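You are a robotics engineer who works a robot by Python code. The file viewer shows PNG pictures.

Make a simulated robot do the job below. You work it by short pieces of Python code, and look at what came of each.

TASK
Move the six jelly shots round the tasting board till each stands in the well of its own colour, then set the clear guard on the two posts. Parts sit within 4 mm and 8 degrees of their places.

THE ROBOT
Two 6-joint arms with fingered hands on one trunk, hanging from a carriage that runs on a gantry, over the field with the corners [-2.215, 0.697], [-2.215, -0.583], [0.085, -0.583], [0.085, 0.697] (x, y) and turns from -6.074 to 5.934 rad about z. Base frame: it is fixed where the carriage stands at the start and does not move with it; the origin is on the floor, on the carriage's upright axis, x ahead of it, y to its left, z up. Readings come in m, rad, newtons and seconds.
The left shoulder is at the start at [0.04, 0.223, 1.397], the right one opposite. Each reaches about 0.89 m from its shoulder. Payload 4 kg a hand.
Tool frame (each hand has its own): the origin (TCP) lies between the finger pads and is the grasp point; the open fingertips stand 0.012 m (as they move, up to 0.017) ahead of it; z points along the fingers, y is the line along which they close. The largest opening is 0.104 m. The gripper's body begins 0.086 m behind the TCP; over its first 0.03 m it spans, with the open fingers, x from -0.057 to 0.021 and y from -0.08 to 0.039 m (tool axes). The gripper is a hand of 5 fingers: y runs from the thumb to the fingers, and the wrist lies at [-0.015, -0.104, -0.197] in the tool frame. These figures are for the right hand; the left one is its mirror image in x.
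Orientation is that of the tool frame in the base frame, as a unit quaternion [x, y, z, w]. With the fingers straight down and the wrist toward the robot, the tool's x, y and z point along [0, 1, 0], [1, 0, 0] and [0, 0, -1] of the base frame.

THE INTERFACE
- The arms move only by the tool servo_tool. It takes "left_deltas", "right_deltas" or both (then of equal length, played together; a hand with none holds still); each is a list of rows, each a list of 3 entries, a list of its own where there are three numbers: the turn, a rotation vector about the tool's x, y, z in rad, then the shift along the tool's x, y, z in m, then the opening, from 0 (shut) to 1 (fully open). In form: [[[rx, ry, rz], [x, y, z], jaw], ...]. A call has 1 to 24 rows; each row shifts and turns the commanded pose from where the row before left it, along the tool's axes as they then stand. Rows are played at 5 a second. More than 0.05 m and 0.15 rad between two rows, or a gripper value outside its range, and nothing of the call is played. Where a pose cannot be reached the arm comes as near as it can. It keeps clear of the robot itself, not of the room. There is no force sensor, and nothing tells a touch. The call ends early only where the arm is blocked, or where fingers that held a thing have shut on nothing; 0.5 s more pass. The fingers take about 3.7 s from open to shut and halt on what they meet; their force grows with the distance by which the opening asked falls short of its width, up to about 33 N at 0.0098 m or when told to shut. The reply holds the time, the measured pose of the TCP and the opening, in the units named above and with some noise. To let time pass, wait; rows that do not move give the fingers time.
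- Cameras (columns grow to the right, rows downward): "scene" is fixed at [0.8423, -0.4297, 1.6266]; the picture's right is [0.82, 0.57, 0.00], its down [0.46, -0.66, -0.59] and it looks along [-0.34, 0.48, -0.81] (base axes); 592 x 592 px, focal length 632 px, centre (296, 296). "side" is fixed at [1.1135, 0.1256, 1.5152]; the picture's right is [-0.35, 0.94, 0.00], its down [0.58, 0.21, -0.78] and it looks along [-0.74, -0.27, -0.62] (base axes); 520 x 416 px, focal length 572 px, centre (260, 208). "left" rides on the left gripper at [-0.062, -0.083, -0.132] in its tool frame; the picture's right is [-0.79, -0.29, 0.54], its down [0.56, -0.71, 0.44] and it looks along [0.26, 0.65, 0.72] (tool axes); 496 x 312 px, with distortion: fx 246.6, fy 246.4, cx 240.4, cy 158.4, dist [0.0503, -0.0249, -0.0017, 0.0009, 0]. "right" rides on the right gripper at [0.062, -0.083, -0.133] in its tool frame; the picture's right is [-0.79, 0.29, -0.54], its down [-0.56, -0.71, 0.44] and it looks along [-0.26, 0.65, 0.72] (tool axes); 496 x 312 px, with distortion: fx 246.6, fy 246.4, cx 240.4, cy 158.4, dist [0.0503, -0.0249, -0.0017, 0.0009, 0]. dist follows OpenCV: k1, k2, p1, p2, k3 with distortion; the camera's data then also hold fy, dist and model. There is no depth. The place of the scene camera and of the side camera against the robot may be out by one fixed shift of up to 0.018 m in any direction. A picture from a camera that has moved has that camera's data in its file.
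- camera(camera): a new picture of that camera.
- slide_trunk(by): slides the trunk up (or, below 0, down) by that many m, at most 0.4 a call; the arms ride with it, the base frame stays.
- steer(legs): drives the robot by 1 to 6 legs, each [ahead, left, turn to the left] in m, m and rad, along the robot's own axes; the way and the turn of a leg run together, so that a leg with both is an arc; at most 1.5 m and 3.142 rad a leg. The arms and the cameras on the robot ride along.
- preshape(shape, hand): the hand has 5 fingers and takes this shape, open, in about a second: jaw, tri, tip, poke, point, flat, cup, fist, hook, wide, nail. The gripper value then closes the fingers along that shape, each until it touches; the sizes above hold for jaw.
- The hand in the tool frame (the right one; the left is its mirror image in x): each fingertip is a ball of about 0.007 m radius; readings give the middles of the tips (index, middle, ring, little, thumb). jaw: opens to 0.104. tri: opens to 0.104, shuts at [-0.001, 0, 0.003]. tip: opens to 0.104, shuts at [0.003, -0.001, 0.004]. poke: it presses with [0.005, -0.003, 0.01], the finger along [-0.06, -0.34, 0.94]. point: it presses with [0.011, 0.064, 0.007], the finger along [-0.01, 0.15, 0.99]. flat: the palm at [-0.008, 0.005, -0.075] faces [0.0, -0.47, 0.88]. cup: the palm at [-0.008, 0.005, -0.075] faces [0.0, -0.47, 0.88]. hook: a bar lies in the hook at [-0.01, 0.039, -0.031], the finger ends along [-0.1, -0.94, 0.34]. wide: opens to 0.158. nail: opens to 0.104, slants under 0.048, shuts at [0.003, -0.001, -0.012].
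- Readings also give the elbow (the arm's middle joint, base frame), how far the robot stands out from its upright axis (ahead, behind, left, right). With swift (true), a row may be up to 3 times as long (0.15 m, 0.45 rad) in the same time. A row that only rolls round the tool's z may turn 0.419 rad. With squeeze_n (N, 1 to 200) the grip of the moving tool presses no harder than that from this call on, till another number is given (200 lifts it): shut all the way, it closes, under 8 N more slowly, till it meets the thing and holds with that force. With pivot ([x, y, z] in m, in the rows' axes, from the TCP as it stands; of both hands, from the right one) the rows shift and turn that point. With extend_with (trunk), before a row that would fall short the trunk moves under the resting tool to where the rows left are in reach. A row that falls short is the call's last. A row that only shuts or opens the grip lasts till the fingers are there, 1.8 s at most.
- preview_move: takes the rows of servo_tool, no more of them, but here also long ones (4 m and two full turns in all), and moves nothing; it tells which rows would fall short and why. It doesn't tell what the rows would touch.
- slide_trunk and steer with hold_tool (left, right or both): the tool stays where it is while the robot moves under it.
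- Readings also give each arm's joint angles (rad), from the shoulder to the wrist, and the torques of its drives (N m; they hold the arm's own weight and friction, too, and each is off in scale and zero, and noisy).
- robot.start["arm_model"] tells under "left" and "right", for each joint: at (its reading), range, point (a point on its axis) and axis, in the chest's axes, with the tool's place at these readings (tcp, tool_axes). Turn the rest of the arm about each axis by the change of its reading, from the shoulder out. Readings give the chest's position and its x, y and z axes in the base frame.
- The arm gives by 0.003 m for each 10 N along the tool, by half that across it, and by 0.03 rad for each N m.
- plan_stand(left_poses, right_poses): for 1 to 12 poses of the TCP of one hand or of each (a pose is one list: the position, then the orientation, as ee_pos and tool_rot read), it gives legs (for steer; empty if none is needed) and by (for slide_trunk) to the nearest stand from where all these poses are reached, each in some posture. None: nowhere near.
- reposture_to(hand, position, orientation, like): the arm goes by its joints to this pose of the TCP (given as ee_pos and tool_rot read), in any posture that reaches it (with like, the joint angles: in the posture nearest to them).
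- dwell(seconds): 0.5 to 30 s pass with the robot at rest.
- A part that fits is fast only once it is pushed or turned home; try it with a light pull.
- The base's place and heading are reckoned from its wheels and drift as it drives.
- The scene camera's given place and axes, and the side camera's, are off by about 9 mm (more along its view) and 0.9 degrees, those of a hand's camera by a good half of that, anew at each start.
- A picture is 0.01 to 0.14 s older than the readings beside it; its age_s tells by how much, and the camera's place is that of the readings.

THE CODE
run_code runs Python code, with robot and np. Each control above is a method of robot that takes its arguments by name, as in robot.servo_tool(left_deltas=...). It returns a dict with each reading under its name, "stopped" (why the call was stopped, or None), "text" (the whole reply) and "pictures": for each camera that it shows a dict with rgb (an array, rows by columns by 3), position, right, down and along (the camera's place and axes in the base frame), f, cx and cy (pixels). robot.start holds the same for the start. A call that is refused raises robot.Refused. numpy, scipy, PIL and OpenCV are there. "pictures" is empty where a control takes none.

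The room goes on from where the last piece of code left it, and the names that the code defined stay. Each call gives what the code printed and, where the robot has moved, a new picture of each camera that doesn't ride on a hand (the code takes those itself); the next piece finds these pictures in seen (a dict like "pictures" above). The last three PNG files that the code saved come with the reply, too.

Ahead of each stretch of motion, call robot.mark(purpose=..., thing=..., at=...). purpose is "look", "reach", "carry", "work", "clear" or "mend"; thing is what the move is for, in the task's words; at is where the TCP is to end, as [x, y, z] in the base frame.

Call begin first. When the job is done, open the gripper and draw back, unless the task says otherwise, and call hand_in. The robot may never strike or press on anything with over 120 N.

Request:
begin()

```text
The code runs in /workdir/runs/start0.
time: 0.0
left_ee_pos: [0.6118, 0.203, 1.1879]
left_tool_rot: [0.707, 0.707, 0.001, 0.0]
left_finger_gap: 0.1037
left_shape: jaw
left_fingertips: [[-0.0108, 0.0584, 0.0026], [0.0101, 0.0594, 0.0039], [0.0311, 0.0587, -0.0001], [0.055, 0.0546, -0.0178], [0.0002, -0.059, 0.0025]]
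left_joint angles: [0.735, -0.206, 0.0, 1.717, -0.211, -1.803, -0.03]
left_joint torques: [26.05, -1.5, 0.1, 7.92, -0.66, 0.65, 0.13]
left_elbow: [0.2869, 0.1538, 1.1687]
right_ee_pos: [0.4733, -0.2147, 1.1653]
right_tool_rot: [0.707, 0.707, -0.001, 0.0]
right_finger_gap: 0.1037
right_shape: jaw
right_fingertips: [[0.0108, 0.0573, 0.0036], [-0.0098, 0.0586, 0.0037], [-0.0312, 0.0593, -0.0008], [-0.0553, 0.0554, -0.0184], [-0.0004, -0.0591, 0.0016]]
right_joint angles: [0.447, 0.377, 0.0, 2.215, -2.74, 1.972, -2.901]
right_joint torques: [13.0, 3.16, -0.35, 4.53, 0.27, -0.75, -0.01]
right_elbow: [0.2071, -0.35, 1.1208]
trunk travel left (down, up): [-0.57, 0.23]
robot x, y, heading: [-0.003, 0.004, 0.001]
stands out: [0.687, 0.094, 0.289, 0.417]
chest position: [0.0008, -0.0001, 1.3981]
chest axes: [[1.0, 0.0, 0.0], [0.0, 1.0, 0.0], [0.0, 0.0, 1.0]]
at 0 s; pictures: scene, side
```

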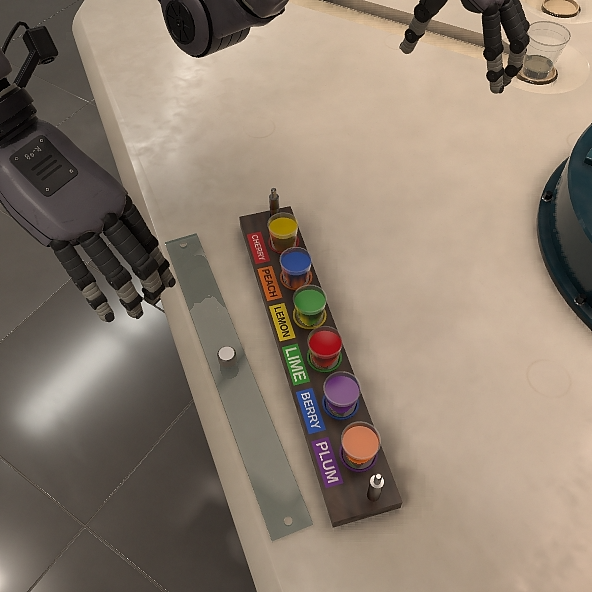

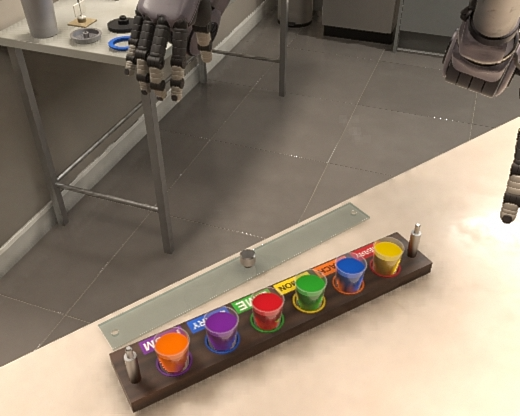

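```python
import numpy as np, cv2, json
from PIL import Image
s=robot.start
for k,v in s.items():
    if k!='pictures': print(k,v)
P0=s['pictures']
for k,p in P0.items():
    print(k,{a:b for a,b in p.items() if a!='rgb'})
def save(rgb,name,box=None,sc=3):
    im=Image.fromarray(np.asarray(rgb).astype(np.uint8))
    if box: im=im.crop(box)
    im=im.resize((int(im.width*sc),int(im.height*sc)),Image.BICUBIC); im.save(name)
save(P0['scene']['rgb'],'a.png',(140,170,430,560),3.5)
save(P0['side']['rgb'],'b.png',(80,180,460,416),3.5)
```

```text
stopped None
text time: 0.0
left_ee_pos: [0.6118, 0.203, 1.1879]
left_tool_rot: [0.707, 0.707, 0.001, 0.0]
left_finger_gap: 0.1037
left_shape: jaw
left_fingertips: [[-0.0108, 0.0584, 0.0026], [0.0101, 0.0594, 0.0039], [0.0311, 0.0587, -0.0001], [0.055, 0.0546, -0.0178], [0.0002, -0.059, 0.0025]]
left_joint angles: [0.735, -0.206, 0.0, 1.717, -0.211, -1.803, -0.03]
left_joint torques: [26.05, -1.5, 0.1, 7.92, -0.66, 0.65, 0.13]
left_elbow: [0.2869, 0.1538, 1.1687]
right_ee_pos: [0.4733, -0.2147, 1.1653]
right_tool_rot: [0.707, 0.707, -0.001, 0.0]
right_finger_gap: 0.1037
right_shape: jaw
right_fingertips: [[0.0108, 0.0573, 0.0036], [-0.0098, 0.0586, 0.0037], [-0.0312, 0.0593, -0.0008], [-0.0553, 0.0554, -0.0184], [-0.0004, -0.0591, 0.0016]]
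right_joint angles: [0.447, 0.377, 0.0, 2.215, -2.74, 1.972, -2.901]
right_joint torques: [13.0, 3.16, -0.35, 4.53, 0.27, -0.75, -0.01]
right_elbow: [0.2071, -0.35, 1.1208]
trunk travel left (down, up): [-0.57, 0.23]
robot x, y, heading: [-0.003, 0.004, 0.001]
stands out: [0.687, 0.094, 0.289, 0.417]
chest position: [0.0008, -0.0001, 1.3981]
chest axes: [[1.0, 0.0, 0.0], [0.0, 1.0, 0.0], [0.0, 0.0, 1.0]]
time 0.0
left_ee_pos [0.6118, 0.203, 1.1879]
left_tool_rot [0.707, 0.707, 0.001, 0.0]
left_finger_gap 0.1037
left_shape jaw
left_fingertips [[-0.0108, 0.0584, 0.0026], [0.0101, 0.0594, 0.0039], [0.0311, 0.0587, -0.0001], [0.055, 0.0546, -0.0178], [0.0002, -0.059, 0.0025]]
left_joint angles [0.735, -0.206, 0.0, 1.717, -0.211, -1.803, -0.03]
left_joint torques [26.05, -1.5, 0.1, 7.92, -0.66, 0.65, 0.13]
left_elbow [0.2869, 0.1538, 1.1687]
right_ee_pos [0.4733, -0.2147, 1.1653]
right_tool_rot [0.707, 0.707, -0.001, 0.0]
right_finger_gap 0.1037
right_shape jaw
right_fingertips [[0.0108, 0.0573, 0.0036], [-0.0098, 0.0586, 0.0037], [-0.0312, 0.0593, -0.0008], [-0.0553, 0.0554, -0.0184], [-0.0004, -0.0591, 0.0016]]
right_joint angles [0.447, 0.377, 0.0, 2.215, -2.74, 1.972, -2.901]
right_joint torques [13.0, 3.16, -0.35, 4.53, 0.27, -0.75, -0.01]
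right_elbow [0.2071, -0.35, 1.1208]
trunk travel left (down, up) [-0.57, 0.23]
robot x, y, heading [-0.003, 0.004, 0.001]
stands out [0.687, 0.094, 0.289, 0.417]
chest position [0.0008, -0.0001, 1.3981]
chest axes [[1.0, 0.0, 0.0], [0.0, 1.0, 0.0], [0.0, 0.0, 1.0]]
arm_model {'left': {'at': [0.73566, -0.20595, 0.0, 1.71671, -0.21101, -1.80327, -0.03054], 'range': [[-1.15192, 2.96706], [-0.40143, 2.56563], [0.0, 0.0], [0.03491, 2.51327], [-2.86234, 2.86234], [-2.00713, 2.00713], [-3.00197, 3.00197]], 'point': [[0.04, 0.1524, 0.0], [0.04, 0.223, 0.0], [0.1078, 0.2019, -0.0749], [0.2885, 0.1526, -0.2294], [0.3745, 0.1494, -0.1722], [0.5069, 0.2182, -0.0117], [0.5401, 0.2182, -0.0556]], 'axis': [[0.0, -1.0, 0.0], [0.7414, 0.0, 0.671], [0.0, 0.0, 0.0], [-0.1373, -0.9789, 0.1517], [-0.638, -0.0297, -0.7694], [0.0244, -0.9995, 0.0184], [-0.6019, 0.0, 0.7986]], 'slides': [False, False, False, False, False, False, False], 'tcp': [0.6114, 0.2032, -0.2089], 'tool_axes': [[-0.0001, 1.0, 0.0], [1.0, 0.0001, 0.0001], [0.0001, 0.0, -1.0]]}, 'right': {'at': [0.4475, 0.37734, 0.0, 2.2143, -2.73982, 1.97292, -2.90056], 'range': [[-1.15192, 2.96706], [-0.40143, 2.56563], [0.0, 0.0], [0.03491, 2.51327], [-2.86234, 2.86234], [-2.00713, 2.00713], [-3.00197, 3.00197]], 'point': [[0.04, -0.1523, 0.0], [0.04, -0.223, 0.0], [0.0815, -0.261, -0.0865], [0.2057, -0.3498, -0.2753], [0.2793, -0.3368, -0.2038], [0.3681, -0.2297, -0.0346], [0.4011, -0.2298, -0.0786]], 'axis': [[0.0, -1.0, 0.0], [-0.9016, 0.0, -0.4327], [0.0, 0.0, 0.0], [-0.1594, -0.9297, 0.3322], [0.48, 0.221, 0.849], [-0.1906, 0.9709, -0.145], [0.6001, -0.0017, -0.7999]], 'slides': [False, False, False, False, False, False, False], 'tcp': [0.4722, -0.2151, -0.2321], 'tool_axes': [[0.0004, 1.0, -0.0018], [1.0, -0.0004, -0.0021], [-0.0021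, -0.0018, -1.0]]}}
scene {'position': array([ 0.8423, -0.4297,  1.6266]), 'right': array([0.8202, 0.5721, 0.    ]), 'down': array([ 0.4635, -0.6645, -0.5862]), 'along': array([-0.3354,  0.4808, -0.8102]), 'f': 632.2, 'cx': 296.0, 'cy': 296.0, 'age_s': 0.038}
right {'position': array([ 0.3893, -0.1536,  1.2967]), 'right': array([ 0.2887, -0.7878,  0.544 ]), 'down': array([-0.708 , -0.5582, -0.4326]), 'along': array([ 0.6445, -0.2602, -0.7189]), 'f': 246.6, 'cx': 240.4, 'cy': 158.4, 'fy': 246.4, 'dist': array([ 0.0503, -0.0249, -0.0017,  0.0009,  0.    ]), 'model': 'radial', 'age_s': 0.041}
left {'position': array([0.5297, 0.1422, 1.3208]), 'right': array([-0.2896, -0.7887, -0.5424]), 'down': array([-0.705 ,  0.559 , -0.4364]), 'along': array([ 0.6474,  0.256 , -0.7179]), 'f': 246.6, 'cx': 240.4, 'cy': 158.4, 'fy': 246.4, 'dist': array([ 0.0503, -0.0249, -0.0017,  0.0009,  0.    ]), 'model': 'radial', 'age_s': 0.03}
side {'position': array([1.1135, 0.1256, 1.5152]), 'right': array([-0.3464,  0.9381,  0.    ]), 'down': array([ 0.5823,  0.215 , -0.784 ]), 'along': array([-0.7355, -0.2716, -0.6207]), 'f': 571.5, 'cx': 260.0, 'cy': 208.0, 'age_s': 0.032}
at 0 s; pictures: a.png, b.png
```

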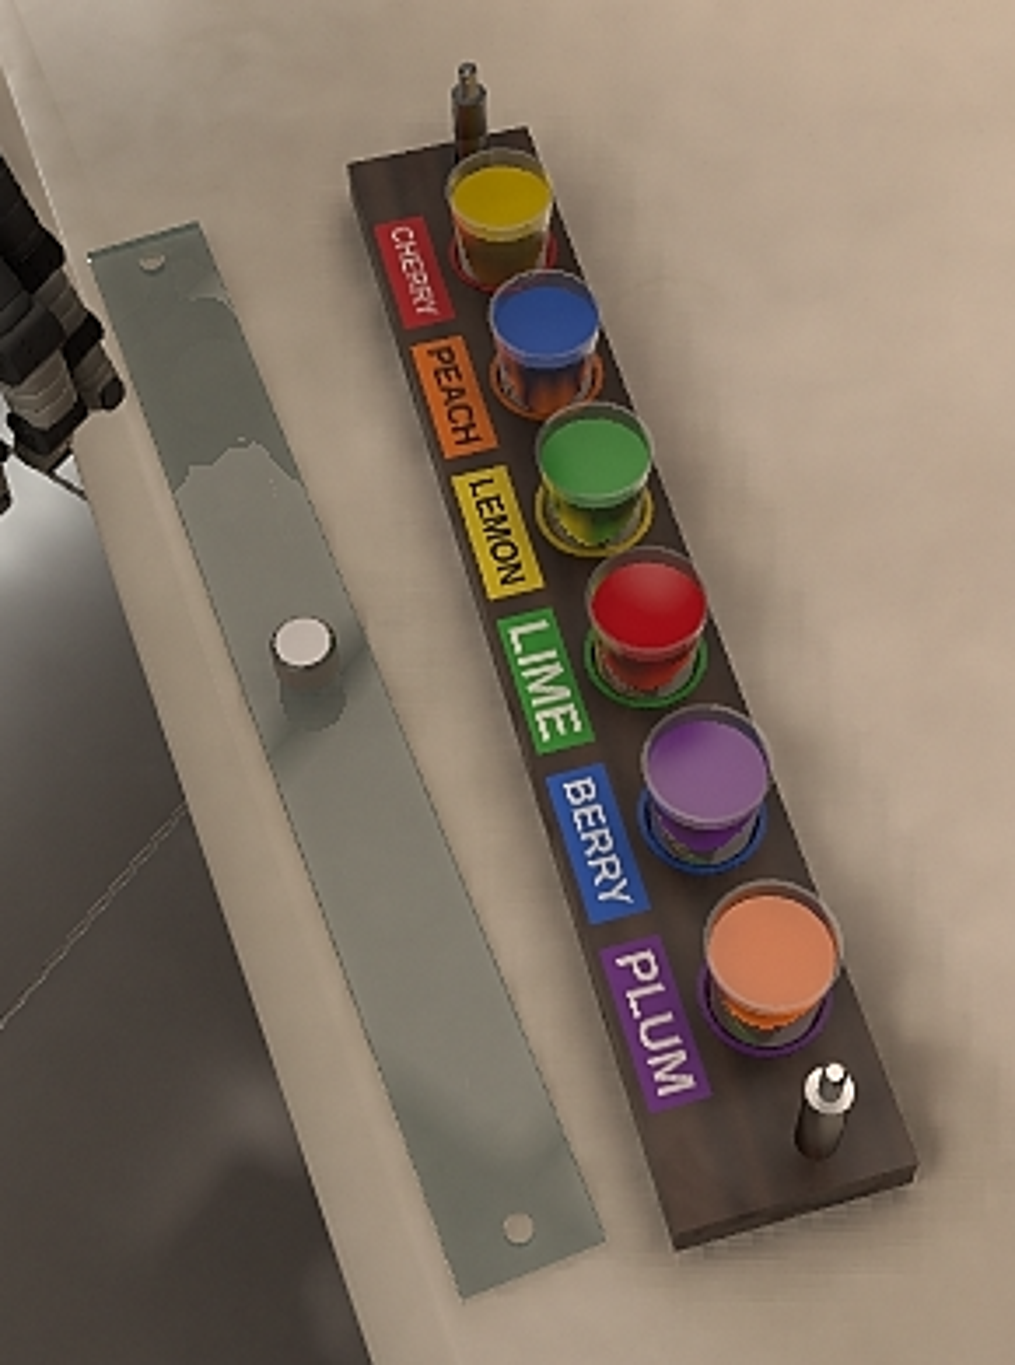

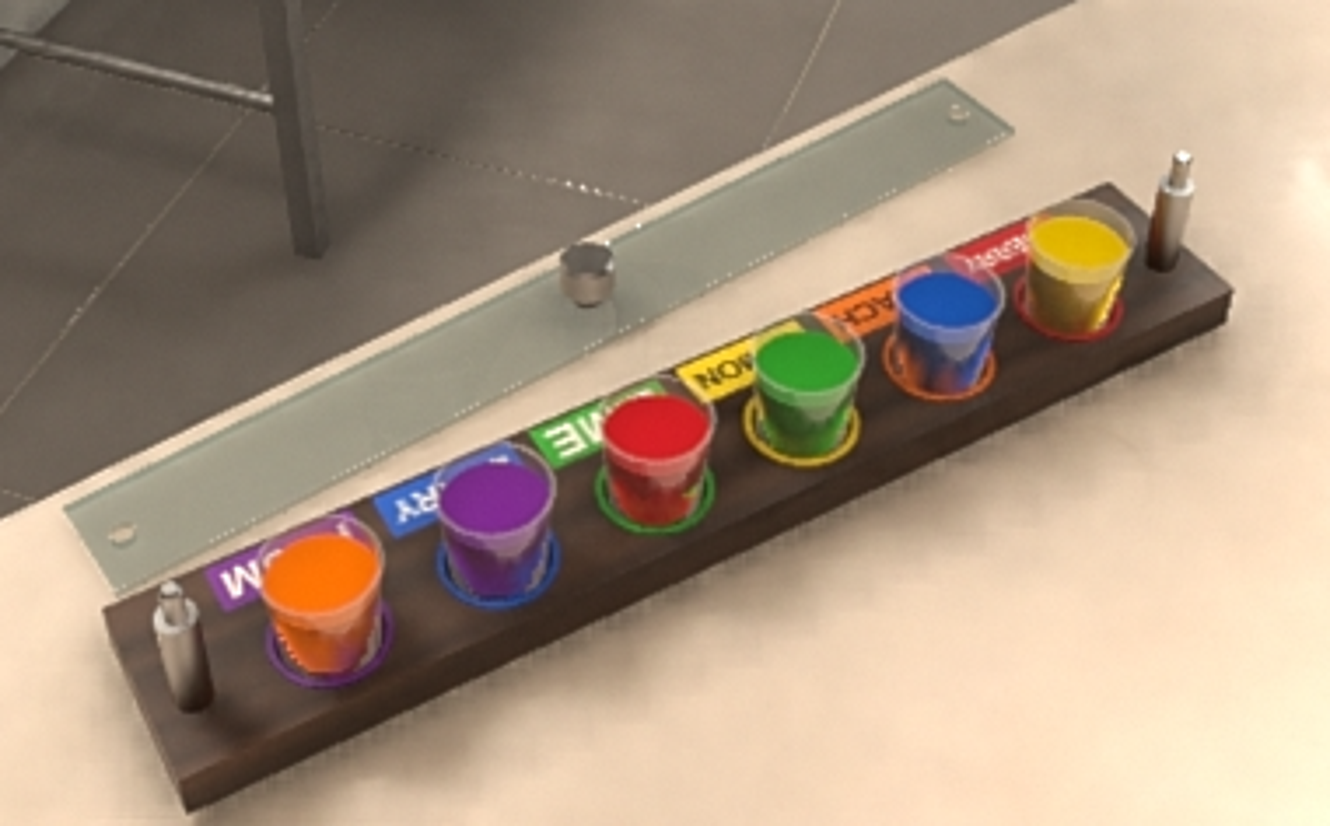

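```python
L0=robot.camera(camera='left')['pictures']['left']
R0=robot.camera(camera='right')['pictures']['right']
for p in (L0,R0): print({a:b for a,b in p.items() if a!='rgb'})
save(L0['rgb'],'a.png',None,2.5);save(R0['rgb'],'b.png',None,2.5)
```

```text
{'position': array([0.5297, 0.1422, 1.3208]), 'right': array([-0.2896, -0.7887, -0.5424]), 'down': array([-0.705 ,  0.559 , -0.4364]), 'along': array([ 0.6474,  0.256 , -0.7179]), 'f': 246.6, 'cx': 240.4, 'cy': 158.4, 'fy': 246.4, 'dist': array([ 0.0503, -0.0249, -0.0017,  0.0009,  0.    ]), 'model': 'radial', 'age_s': 0.03}
{'position': array([ 0.3893, -0.1536,  1.2967]), 'right': array([ 0.2887, -0.7878,  0.544 ]), 'down': array([-0.708 , -0.5582, -0.4326]), 'along': array([ 0.6445, -0.2602, -0.7189]), 'f': 246.6, 'cx': 240.4, 'cy': 158.4, 'fy': 246.4, 'dist': array([ 0.0503, -0.0249, -0.0017,  0.0009,  0.    ]), 'model': 'radial', 'age_s': 0.041}
at 0 s; pictures: a.png, b.png
```

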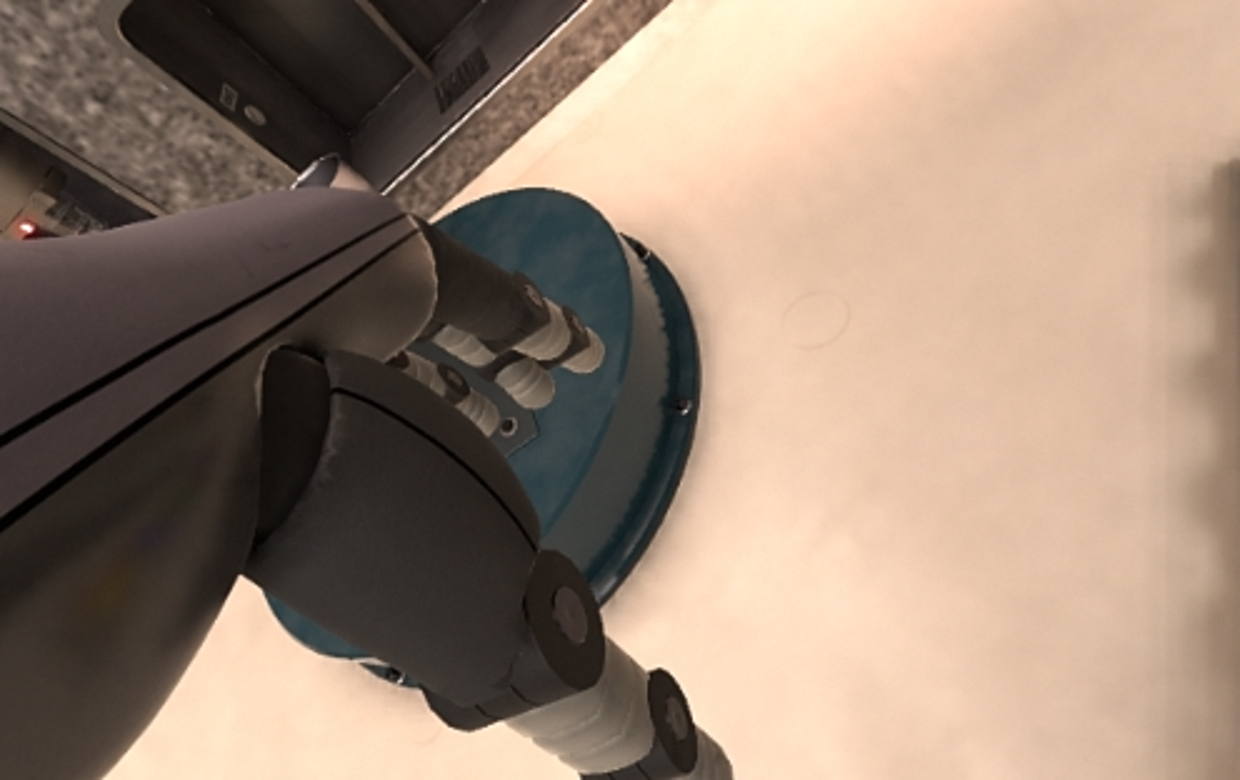

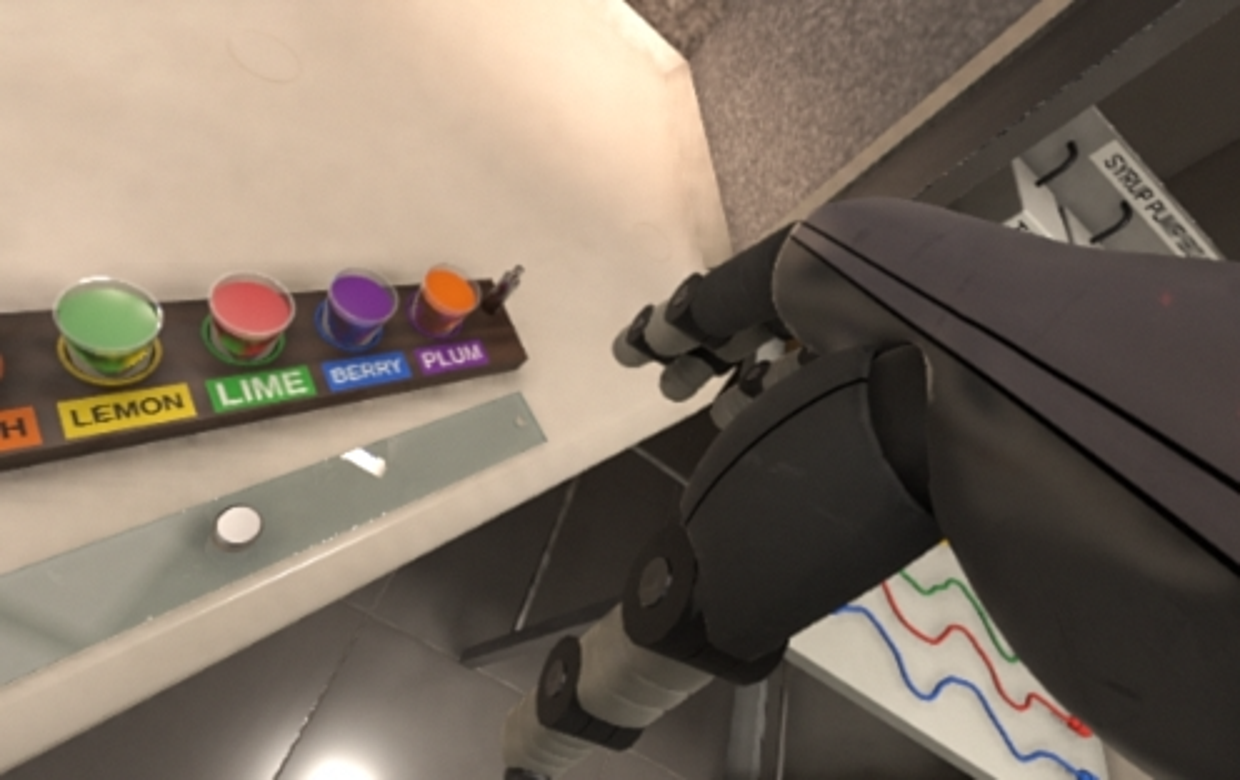

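```python
from scipy.spatial.transform import Rotation as Rot
from scipy.optimize import least_squares
import time
def grab(cam,n=4):
    ims=[]
    for i in range(n):
        r=robot.camera(camera=cam); p=r['pictures'][cam]; ims.append(p['rgb'].astype(float))
    p=dict(p); p['rgb']=np.mean(ims,0); p['name']=cam
    p['read']={k:v for k,v in r.items() if k not in('pictures','text')}
    return p
def ray(p,uv):
    u,v=uv
    if 'dist' in p:
        K=np.array([[p['f'],0,p['cx']],[0,p['fy'],p['cy']],[0,0,1.]])
        x,y=cv2.undistortPoints(np.array([[[u,v]]],float),K,np.array(p['dist'],float))[0,0]
    else: x,y=(u-p['cx'])/p['f'],(v-p['cy'])/p['f']
    d=p['right']*x+p['down']*y+p['along']; return np.array(p['position']),d/np.linalg.norm(d)
def proj(p,X):
    X=np.atleast_2d(X)-p['position']
    x=X@p['right']/(X@p['along']); y=X@p['down']/(X@p['along'])
    if 'dist' in p:
        k1,k2,p1,p2,k3=p['dist']; r2=x*x+y*y; f=1+k1*r2+k2*r2*r2
        x,y=x*f+2*p1*x*y+p2*(r2+2*x*x), y*f+p1*(r2+2*y*y)+2*p2*x*y
    return np.c_[p['cx']+p['f']*x,p['cy']+p.get('fy',p['f'])*y]
def tri(obs):
    A=np.zeros((3,3));b=np.zeros(3);R=[ray(p,uv) for p,uv in obs]
    for o,d in R:
        M=np.eye(3)-np.outer(d,d);A+=M;b+=M@o
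    X=np.linalg.solve(A,b)
    return X,[np.linalg.norm(np.cross(X-o,d)) for o,d in R]
def onz(p,uv,z):
    o,d=ray(p,uv); return o+d*(z-o[2])/d[2]
SC=grab('scene',6);SD=grab('side',6);RC=grab('right',6)
print(RC['read'])
np.set_printoptions(precision=4,suppress=True,linewidth=160)
from PIL import ImageDraw
def zoom(p,name,box,sc=8,grid=10,pts=None,gamma=1.0,lines=None):
    rgb=255*(np.clip(p['rgb'],0,255)/255.)**gamma
    im=Image.fromarray(rgb.astype(np.uint8)).crop(box)
    im=im.resize((int(im.width*sc),int(im.height*sc)),Image.BICUBIC); d=ImageDraw.Draw(im)
    if grid:
        for u in range((box[0]//grid+1)*grid,box[2],grid):
            d.line([((u-box[0])*sc,0),((u-box[0])*sc,8)],fill=(0,255,255)); d.text(((u-box[0])*sc+2,8),str(u),fill=(0,255,255))
            for v in range((box[1]//grid+1)*grid,box[3],grid):
                d.point([((u-box[0])*sc,(v-box[1])*sc)],fill=(0,255,255))
        for v in range((box[1]//grid+1)*grid,box[3],grid):
            d.line([(0,(v-box[1])*sc),(8,(v-box[1])*sc)],fill=(0,255,255)); d.text((10,(v-box[1])*sc-4),str(v),fill=(0,255,255))
    if pts is not None:
        for u,v in pts:
            x,y=(u-box[0])*sc,(v-box[1])*sc; d.ellipse([x-1,y-1,x+1,y+1],fill=(0,255,0))
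    if name: im.save(name)
    return im
a=lambda x,y:(140+x/3.5,170+y/3.5); b=lambda x,y:(80+x/3.5,180+y/3.5); c=lambda x,y:(x/2.5,y/2.5)
F={'j0':[(SC,a(501,195)),(SD,b(1079,241))],
'j1':[(SC,a(545,319)),(SD,b(947,297))],
'j2':[(SC,a(595,455)),(SD,b(807,360)),(RC,c(107,317))],
'j3':[(SC,a(648,604)),(SD,b(656,427)),(RC,c(251,306))],
'j4':[(SC,a(707,769)),(SD,b(496,497)),(RC,c(361,298))],
'j5':[(SC,a(772,948)),(SD,b(321,570)),(RC,c(450,291))],
'pinA':[(SC,a(467,69)),(SD,b(1183,157))],
'pinB':[(SC,a(835,1072)),(SD,b(170,590)),(RC,c(519,268))],
'knob':[(SC,a(303,641)),(SD,b(586,260)),(RC,c(238,524))],
'holeA':[(SC,a(151,261)),(SD,b(957,113))],
'holeB':[(SC,a(518,1227)),(SD,b(121,533)),(RC,c(521,421))],
'cAf':[(SC,a(527,127)),(SD,b(1232,290))],
'cAn':[(SC,a(347,164)),(SD,b(1108,181))],
'cBf':[(SC,a(917,1164)),(SD,b(183,782)),(RC,c(491,279))],
'cBn':[(SC,a(673,1235)),(SD,b(102,609)),(RC,c(528,356))],
}
for k,o in F.items():
    X,e=tri(o); print(k,X,np.array(e), tri(o[:2])[0])
```

```text
{'stopped': None, 'taken': ''}
j0 [0.4591 0.0832 0.9324] [0.0075 0.0075] [0.4591 0.0832 0.9324]
j1 [0.513  0.0381 0.933 ] [0.0077 0.0077] [0.513  0.0381 0.933 ]
j2 [ 0.5631 -0.0063  0.927 ] [0.0085 0.0081 0.003 ] [ 0.5674 -0.0063  0.9327]
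j3 [ 0.6173 -0.0512  0.9263] [0.0085 0.0078 0.0028] [ 0.6212 -0.0512  0.9322]
j4 [ 0.671  -0.0958  0.9253] [0.0094 0.0081 0.0029] [ 0.675  -0.0959  0.932 ]
j5 [ 0.7247 -0.1409  0.9259] [0.0096 0.008  0.0035] [ 0.7288 -0.141   0.934 ]
pinA [0.4176 0.1171 0.956 ] [0.0077 0.0077] [0.4176 0.1171 0.956 ]
pinB [ 0.7666 -0.1745  0.95  ] [0.0093 0.0078 0.0037] [ 0.7699 -0.1747  0.9578]
knob [ 0.5089 -0.1235  0.897 ] [0.0087 0.0079 0.0018] [ 0.5123 -0.1233  0.9011]
holeA [0.3216 0.0037 0.8755] [0.0086 0.0086] [0.3216 0.0037 0.8755]
holeB [ 0.6984 -0.2507  0.8703] [0.0095 0.0079 0.0032] [ 0.702  -0.2506  0.8777]
cAf [0.4253 0.1502 0.8959] [0.0069 0.0069] [0.4253 0.1502 0.8959]
cAn [0.371  0.0859 0.8955] [0.0077 0.0077] [0.371  0.0859 0.8955]
cBf [ 0.7985 -0.1622  0.8878] [0.0097 0.0082 0.0029] [ 0.8012 -0.1623  0.8948]
cBn [ 0.7456 -0.2269  0.89  ] [0.0094 0.008  0.0034] [ 0.7477 -0.2279  0.8953]
at 0 s; pictures: none, as the robot has not moved
```

```python
zoom(SC,'a.png',(260,360,420,550),7,gamma=0.7)
zoom(SD,'b.png',(90,290,260,416),8,gamma=0.8)
zoom(SD,'c.png',(280,190,450,320),8,gamma=0.8)
```

```text
at 0 s; pictures: a.png, b.png, c.png
```

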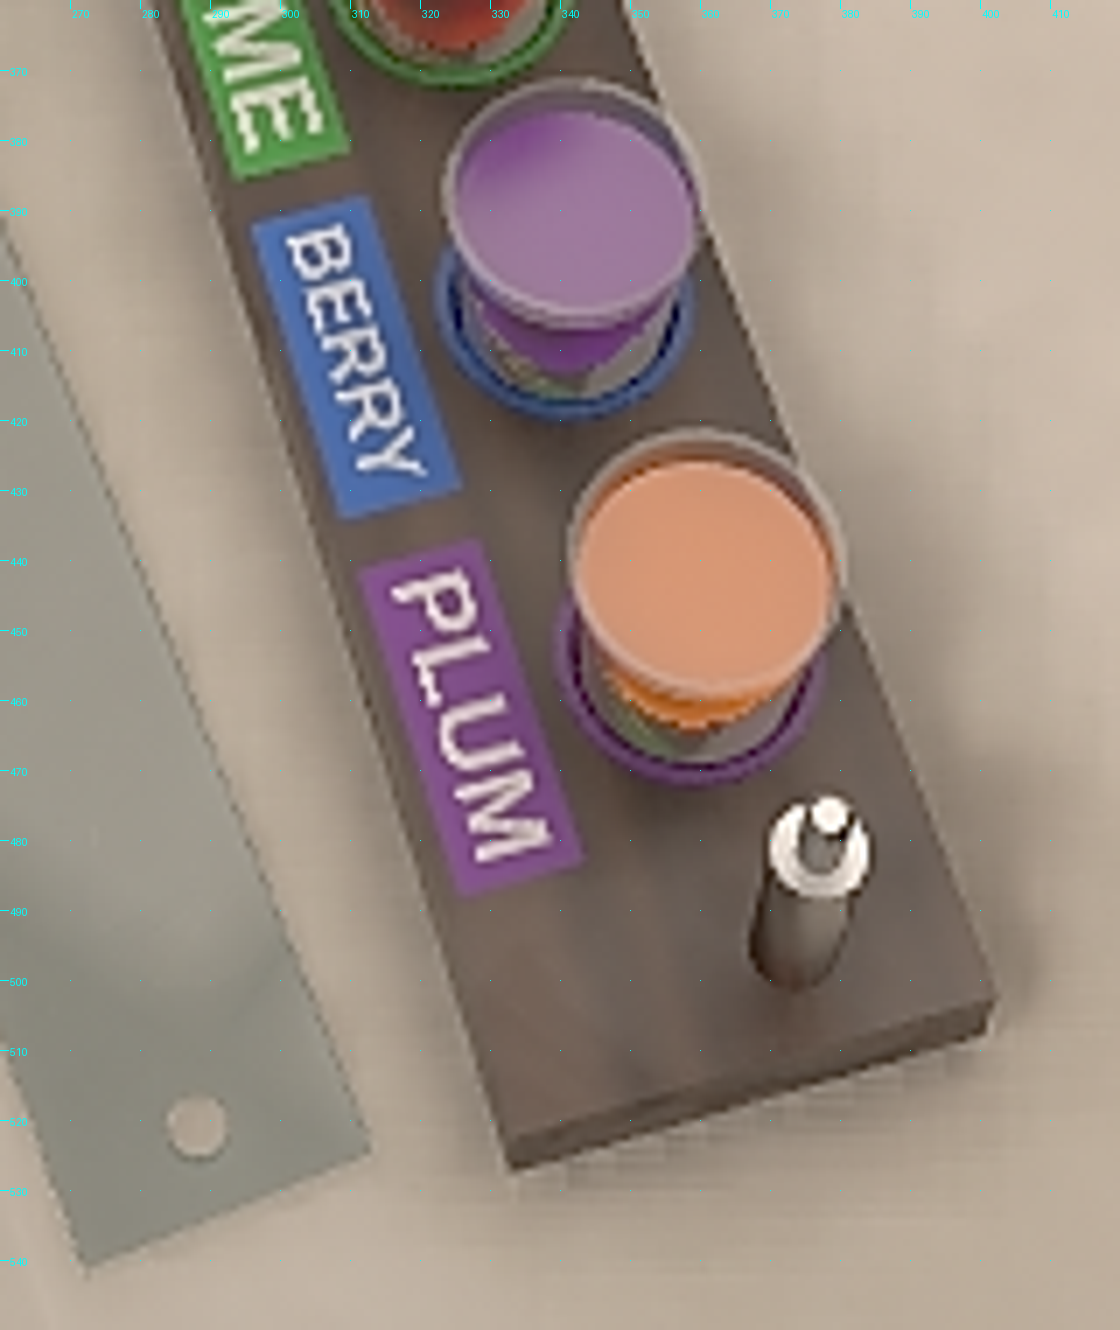

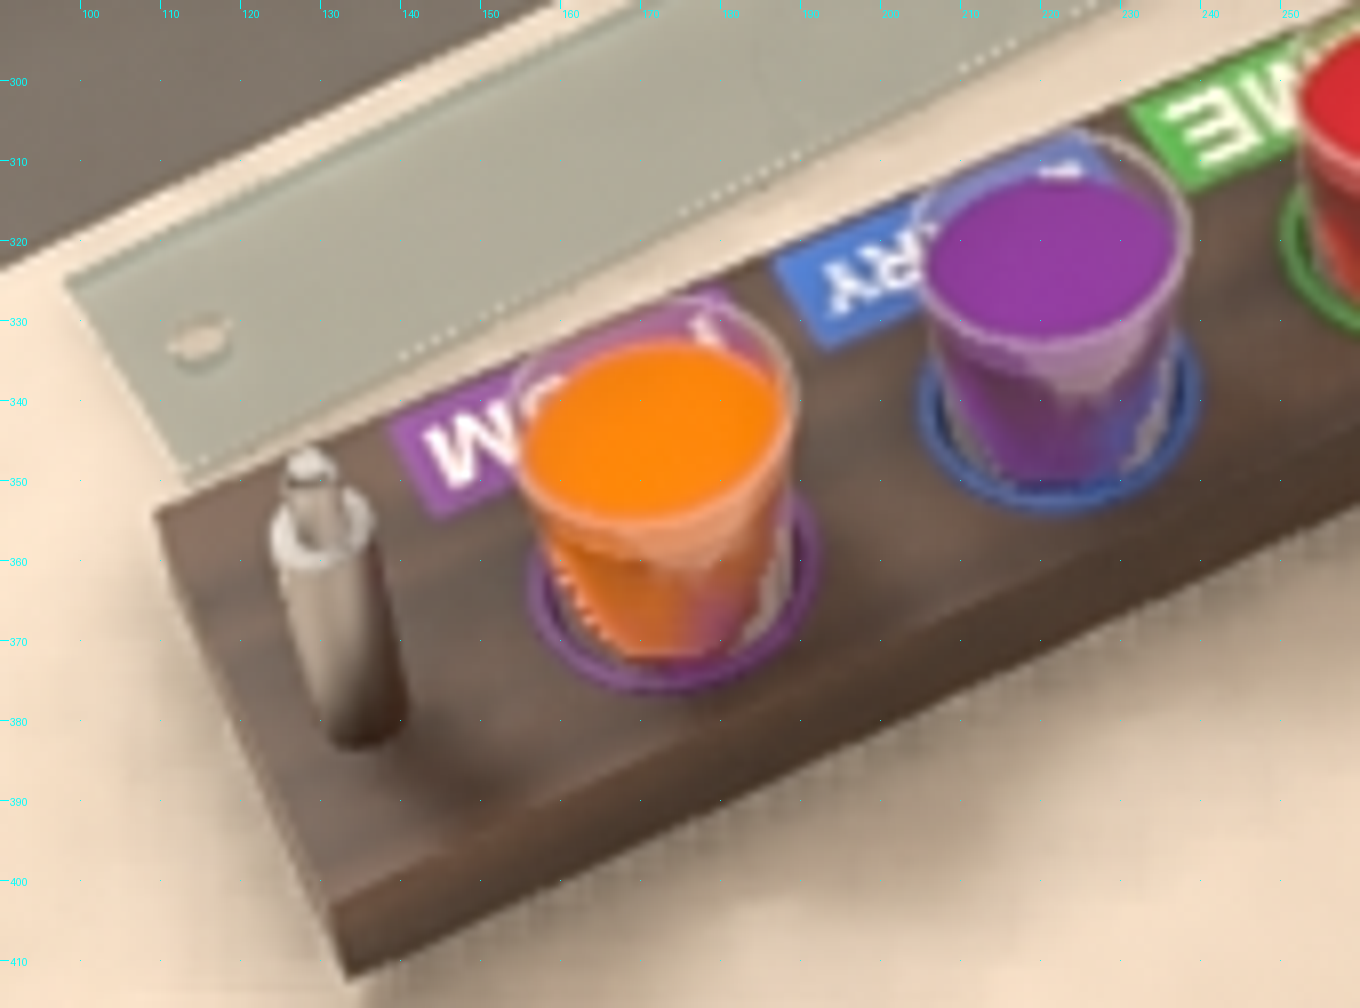

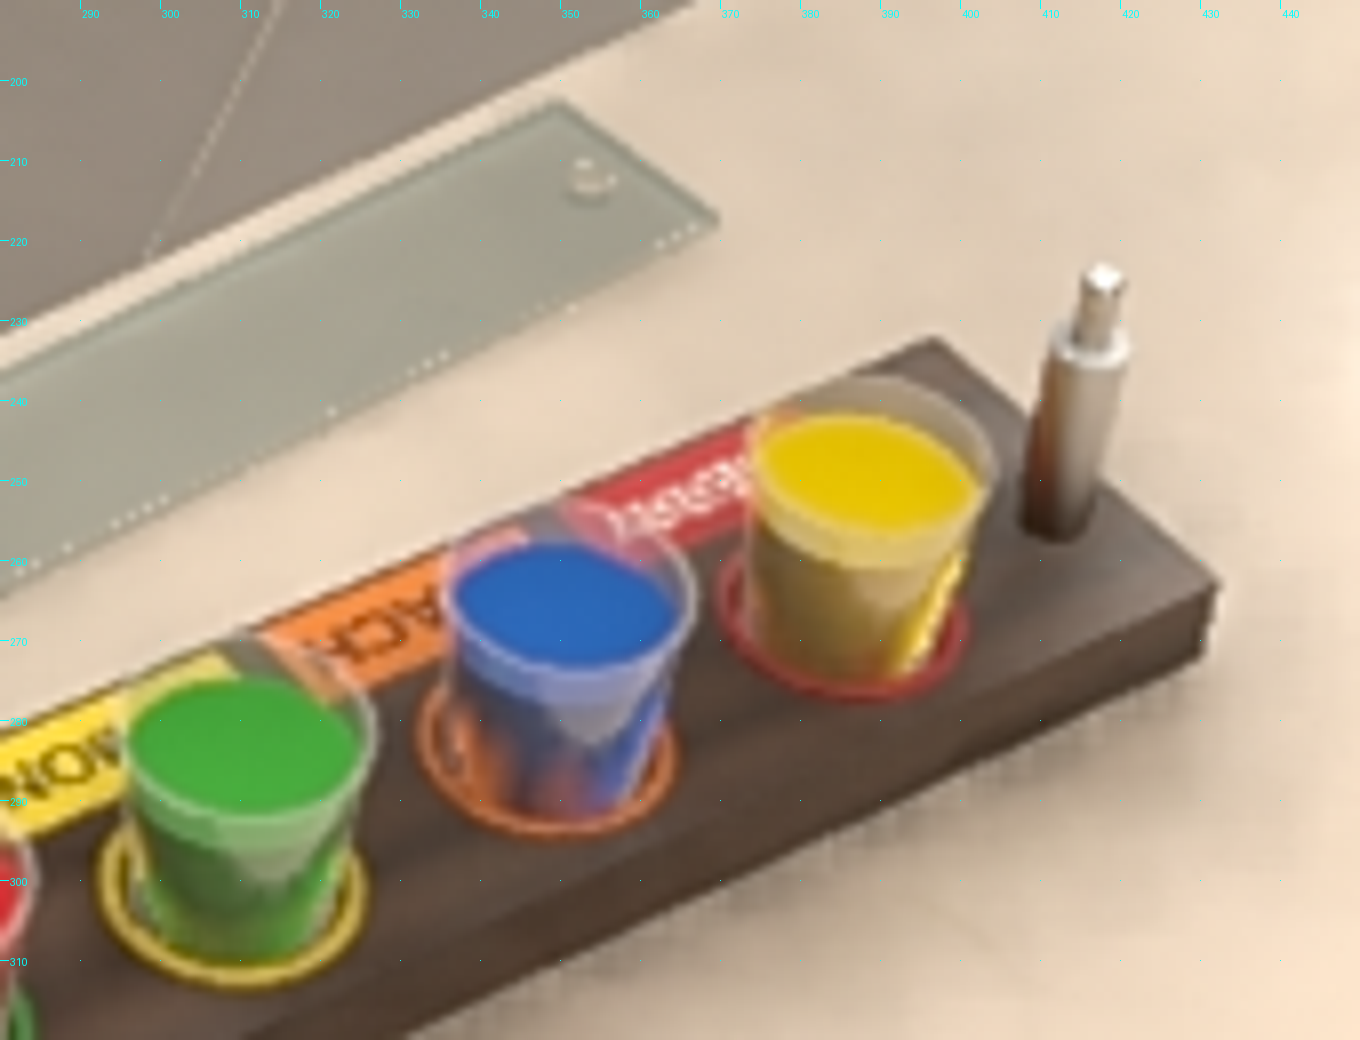

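```python
def tips(r,h):
    R=Rot.from_quat(r[h+'_tool_rot']); return np.array(r[h+'_ee_pos'])+R.apply(np.array(r[h+'_fingertips']))
T=np.r_[tips(s,'left'),tips(s,'right')]
print(proj(SC,T),proj(SD,T),proj(RC,T[5:]))
def tile(ims,name,horiz=True):
    W=sum(i.width for i in ims) if horiz else max(i.width for i in ims)
    H=max(i.height for i in ims) if horiz else sum(i.height for i in ims)
    o=Image.new('RGB',(W,H));k=0
    for i in ims:
        o.paste(i,(k,0) if horiz else (0,k)); k+=i.width if horiz else i.height
    if name: o.save(name)
    return o
tile([zoom(SC,None,(60,240,200,335),8,pts=proj(SC,T),gamma=.6),zoom(SC,None,(390,10,540,105),8,pts=proj(SC,T),gamma=.6)],'a.png',False)
tile([zoom(SD,None,(110,10,230,115),8,pts=proj(SD,T),gamma=.6),zoom(SD,None,(480,140,520,240),8,pts=proj(SD,T),gamma=.6)],'b.png')
zoom(RC,'c.png',(0,90,310,230),5,pts=proj(RC,T[5:]),gamma=.7)
```

```text
[[485.9892  88.5435]
 [494.3185  80.559 ]
 [502.2771  68.2685]
 [511.5933  43.4231]
 [399.827   49.371 ]
 [160.435  272.4899]
 [146.3374 287.7084]
 [129.5423 300.7939]
 [102.1642 305.5257]
 [ 63.7992 225.1037]] [[500.824  224.4724]
 [525.205  231.4991]
 [552.1048 232.9414]
 [588.8918 220.5233]
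 [516.0169 158.9296]
 [176.9587 104.9253]
 [162.2593 102.7927]
 [146.9986  97.2049]
 [130.4288  80.6247]
 [206.4003  66.0285]] [[248.8965 141.8446]
 [268.3462 154.9439]
 [290.9724 166.1088]
 [327.2642 176.978 ]
 [207.8662 303.3283]]
at 0 s; pictures: a.png, b.png, c.png
```

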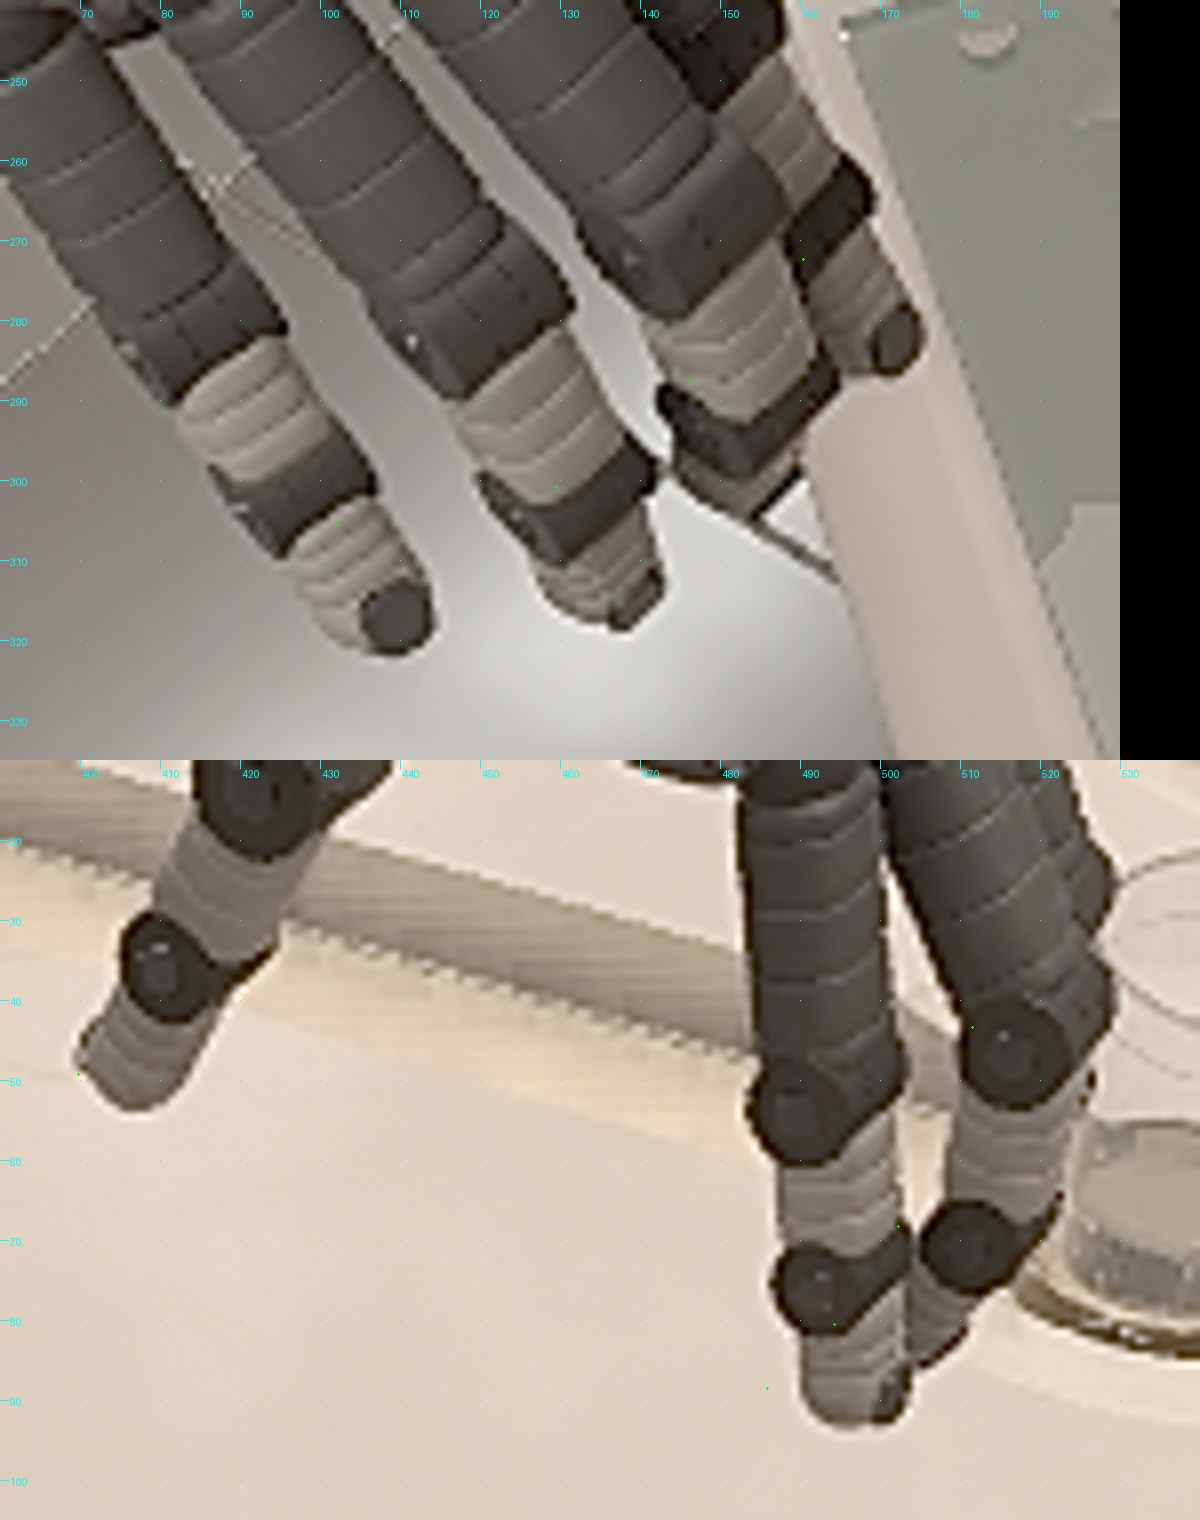

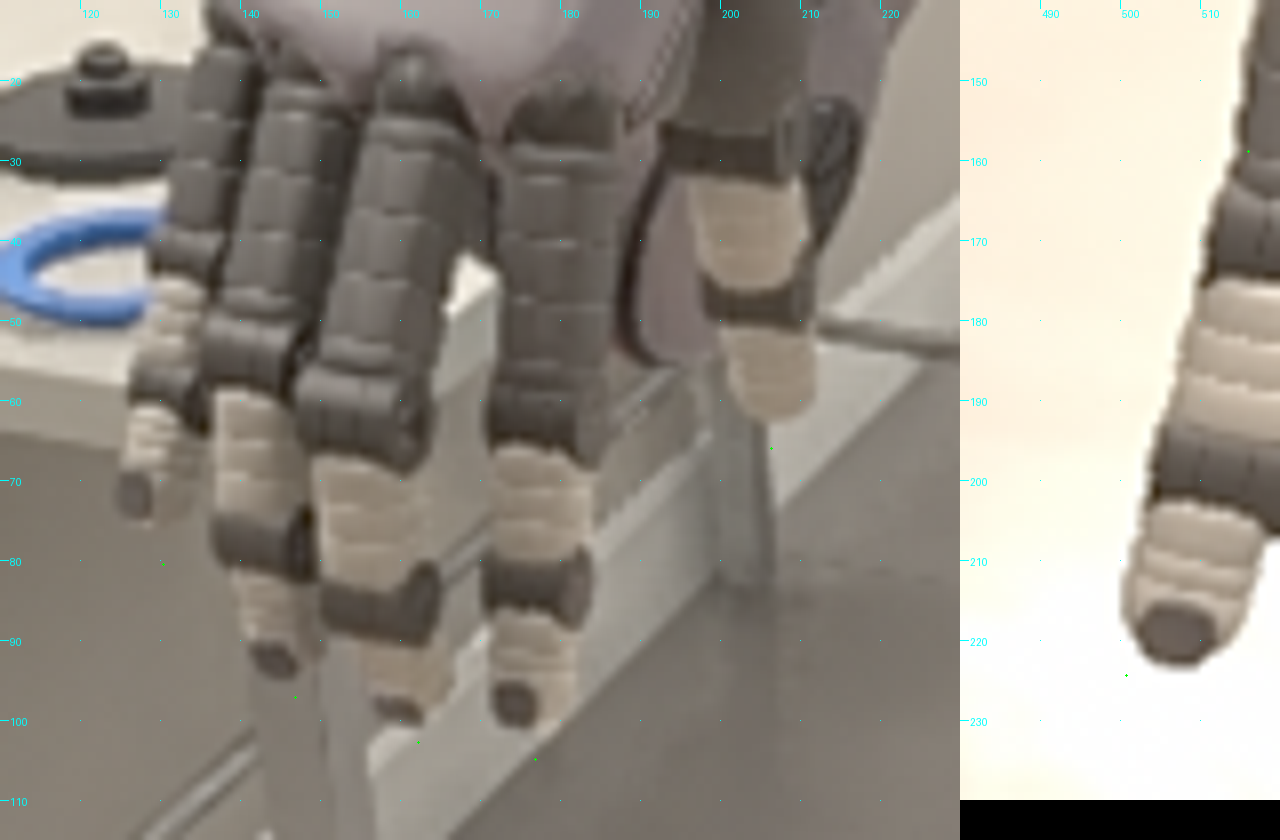

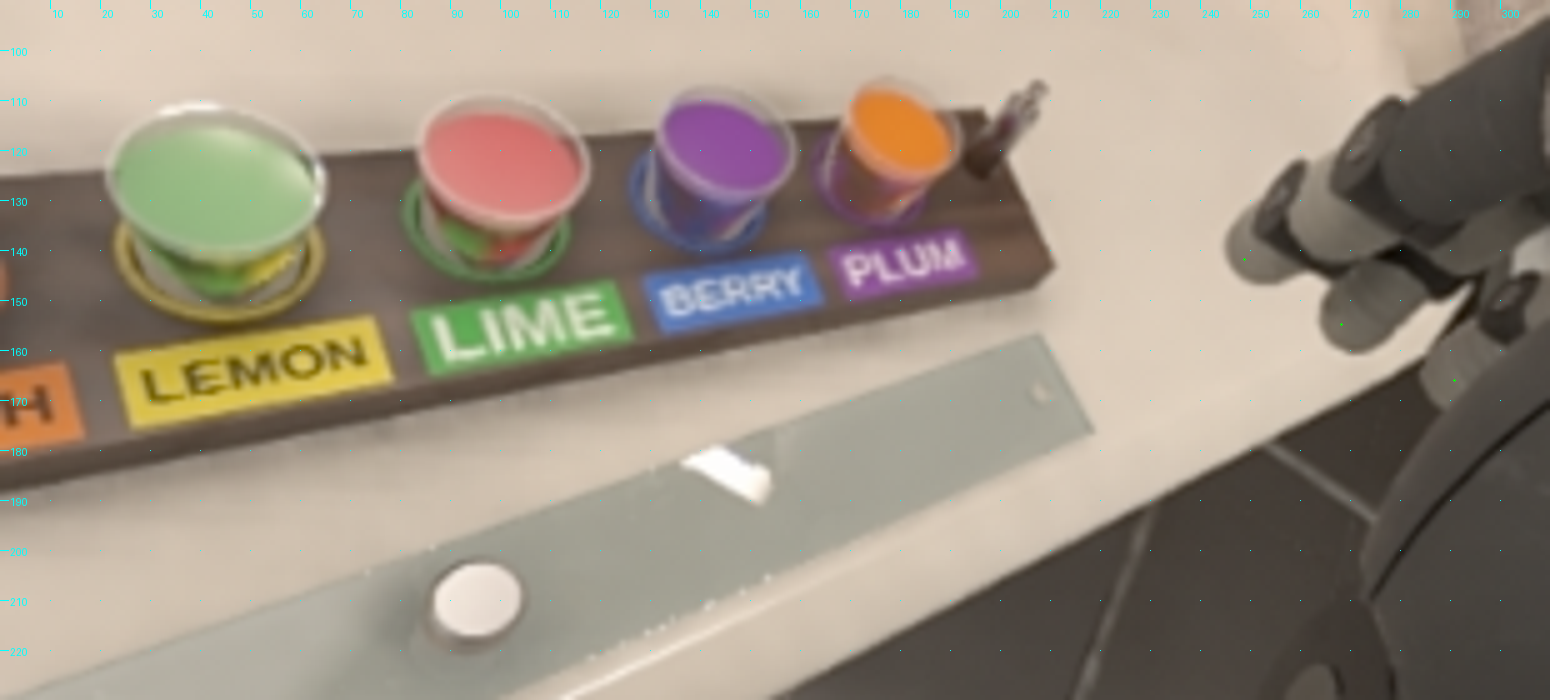

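```python
zoom(SC,'a.png',(155,178,335,318),8,gamma=0.6)
zoom(SC,'b.png',(200,280,360,400),8,gamma=0.6)
zoom(SD,'c.png',(200,230,340,345),9,gamma=0.8)
print(robot.preview_move(right_deltas=[[[0,0,0],[0,0,0],1]]))
```

```text
{'stopped': None, 'text': 'every row is in reach\nright fingertips at the last pose, as now bent (base frame): [[0.53, -0.204, 1.162], [0.531, -0.225, 1.161], [0.531, -0.246, 1.165], [0.527, -0.27, 1.183], [0.413, -0.215, 1.163]]', 'every row is in reach': '', 'right fingertips at the last pose, as now bent (base frame)': [[0.53, -0.204, 1.162], [0.531, -0.225, 1.161], [0.531, -0.246, 1.165], [0.527, -0.27, 1.183], [0.413, -0.215, 1.163]], 'pictures': {}}
at 0 s; pictures: scene, side, a.png, b.png, c.png
```

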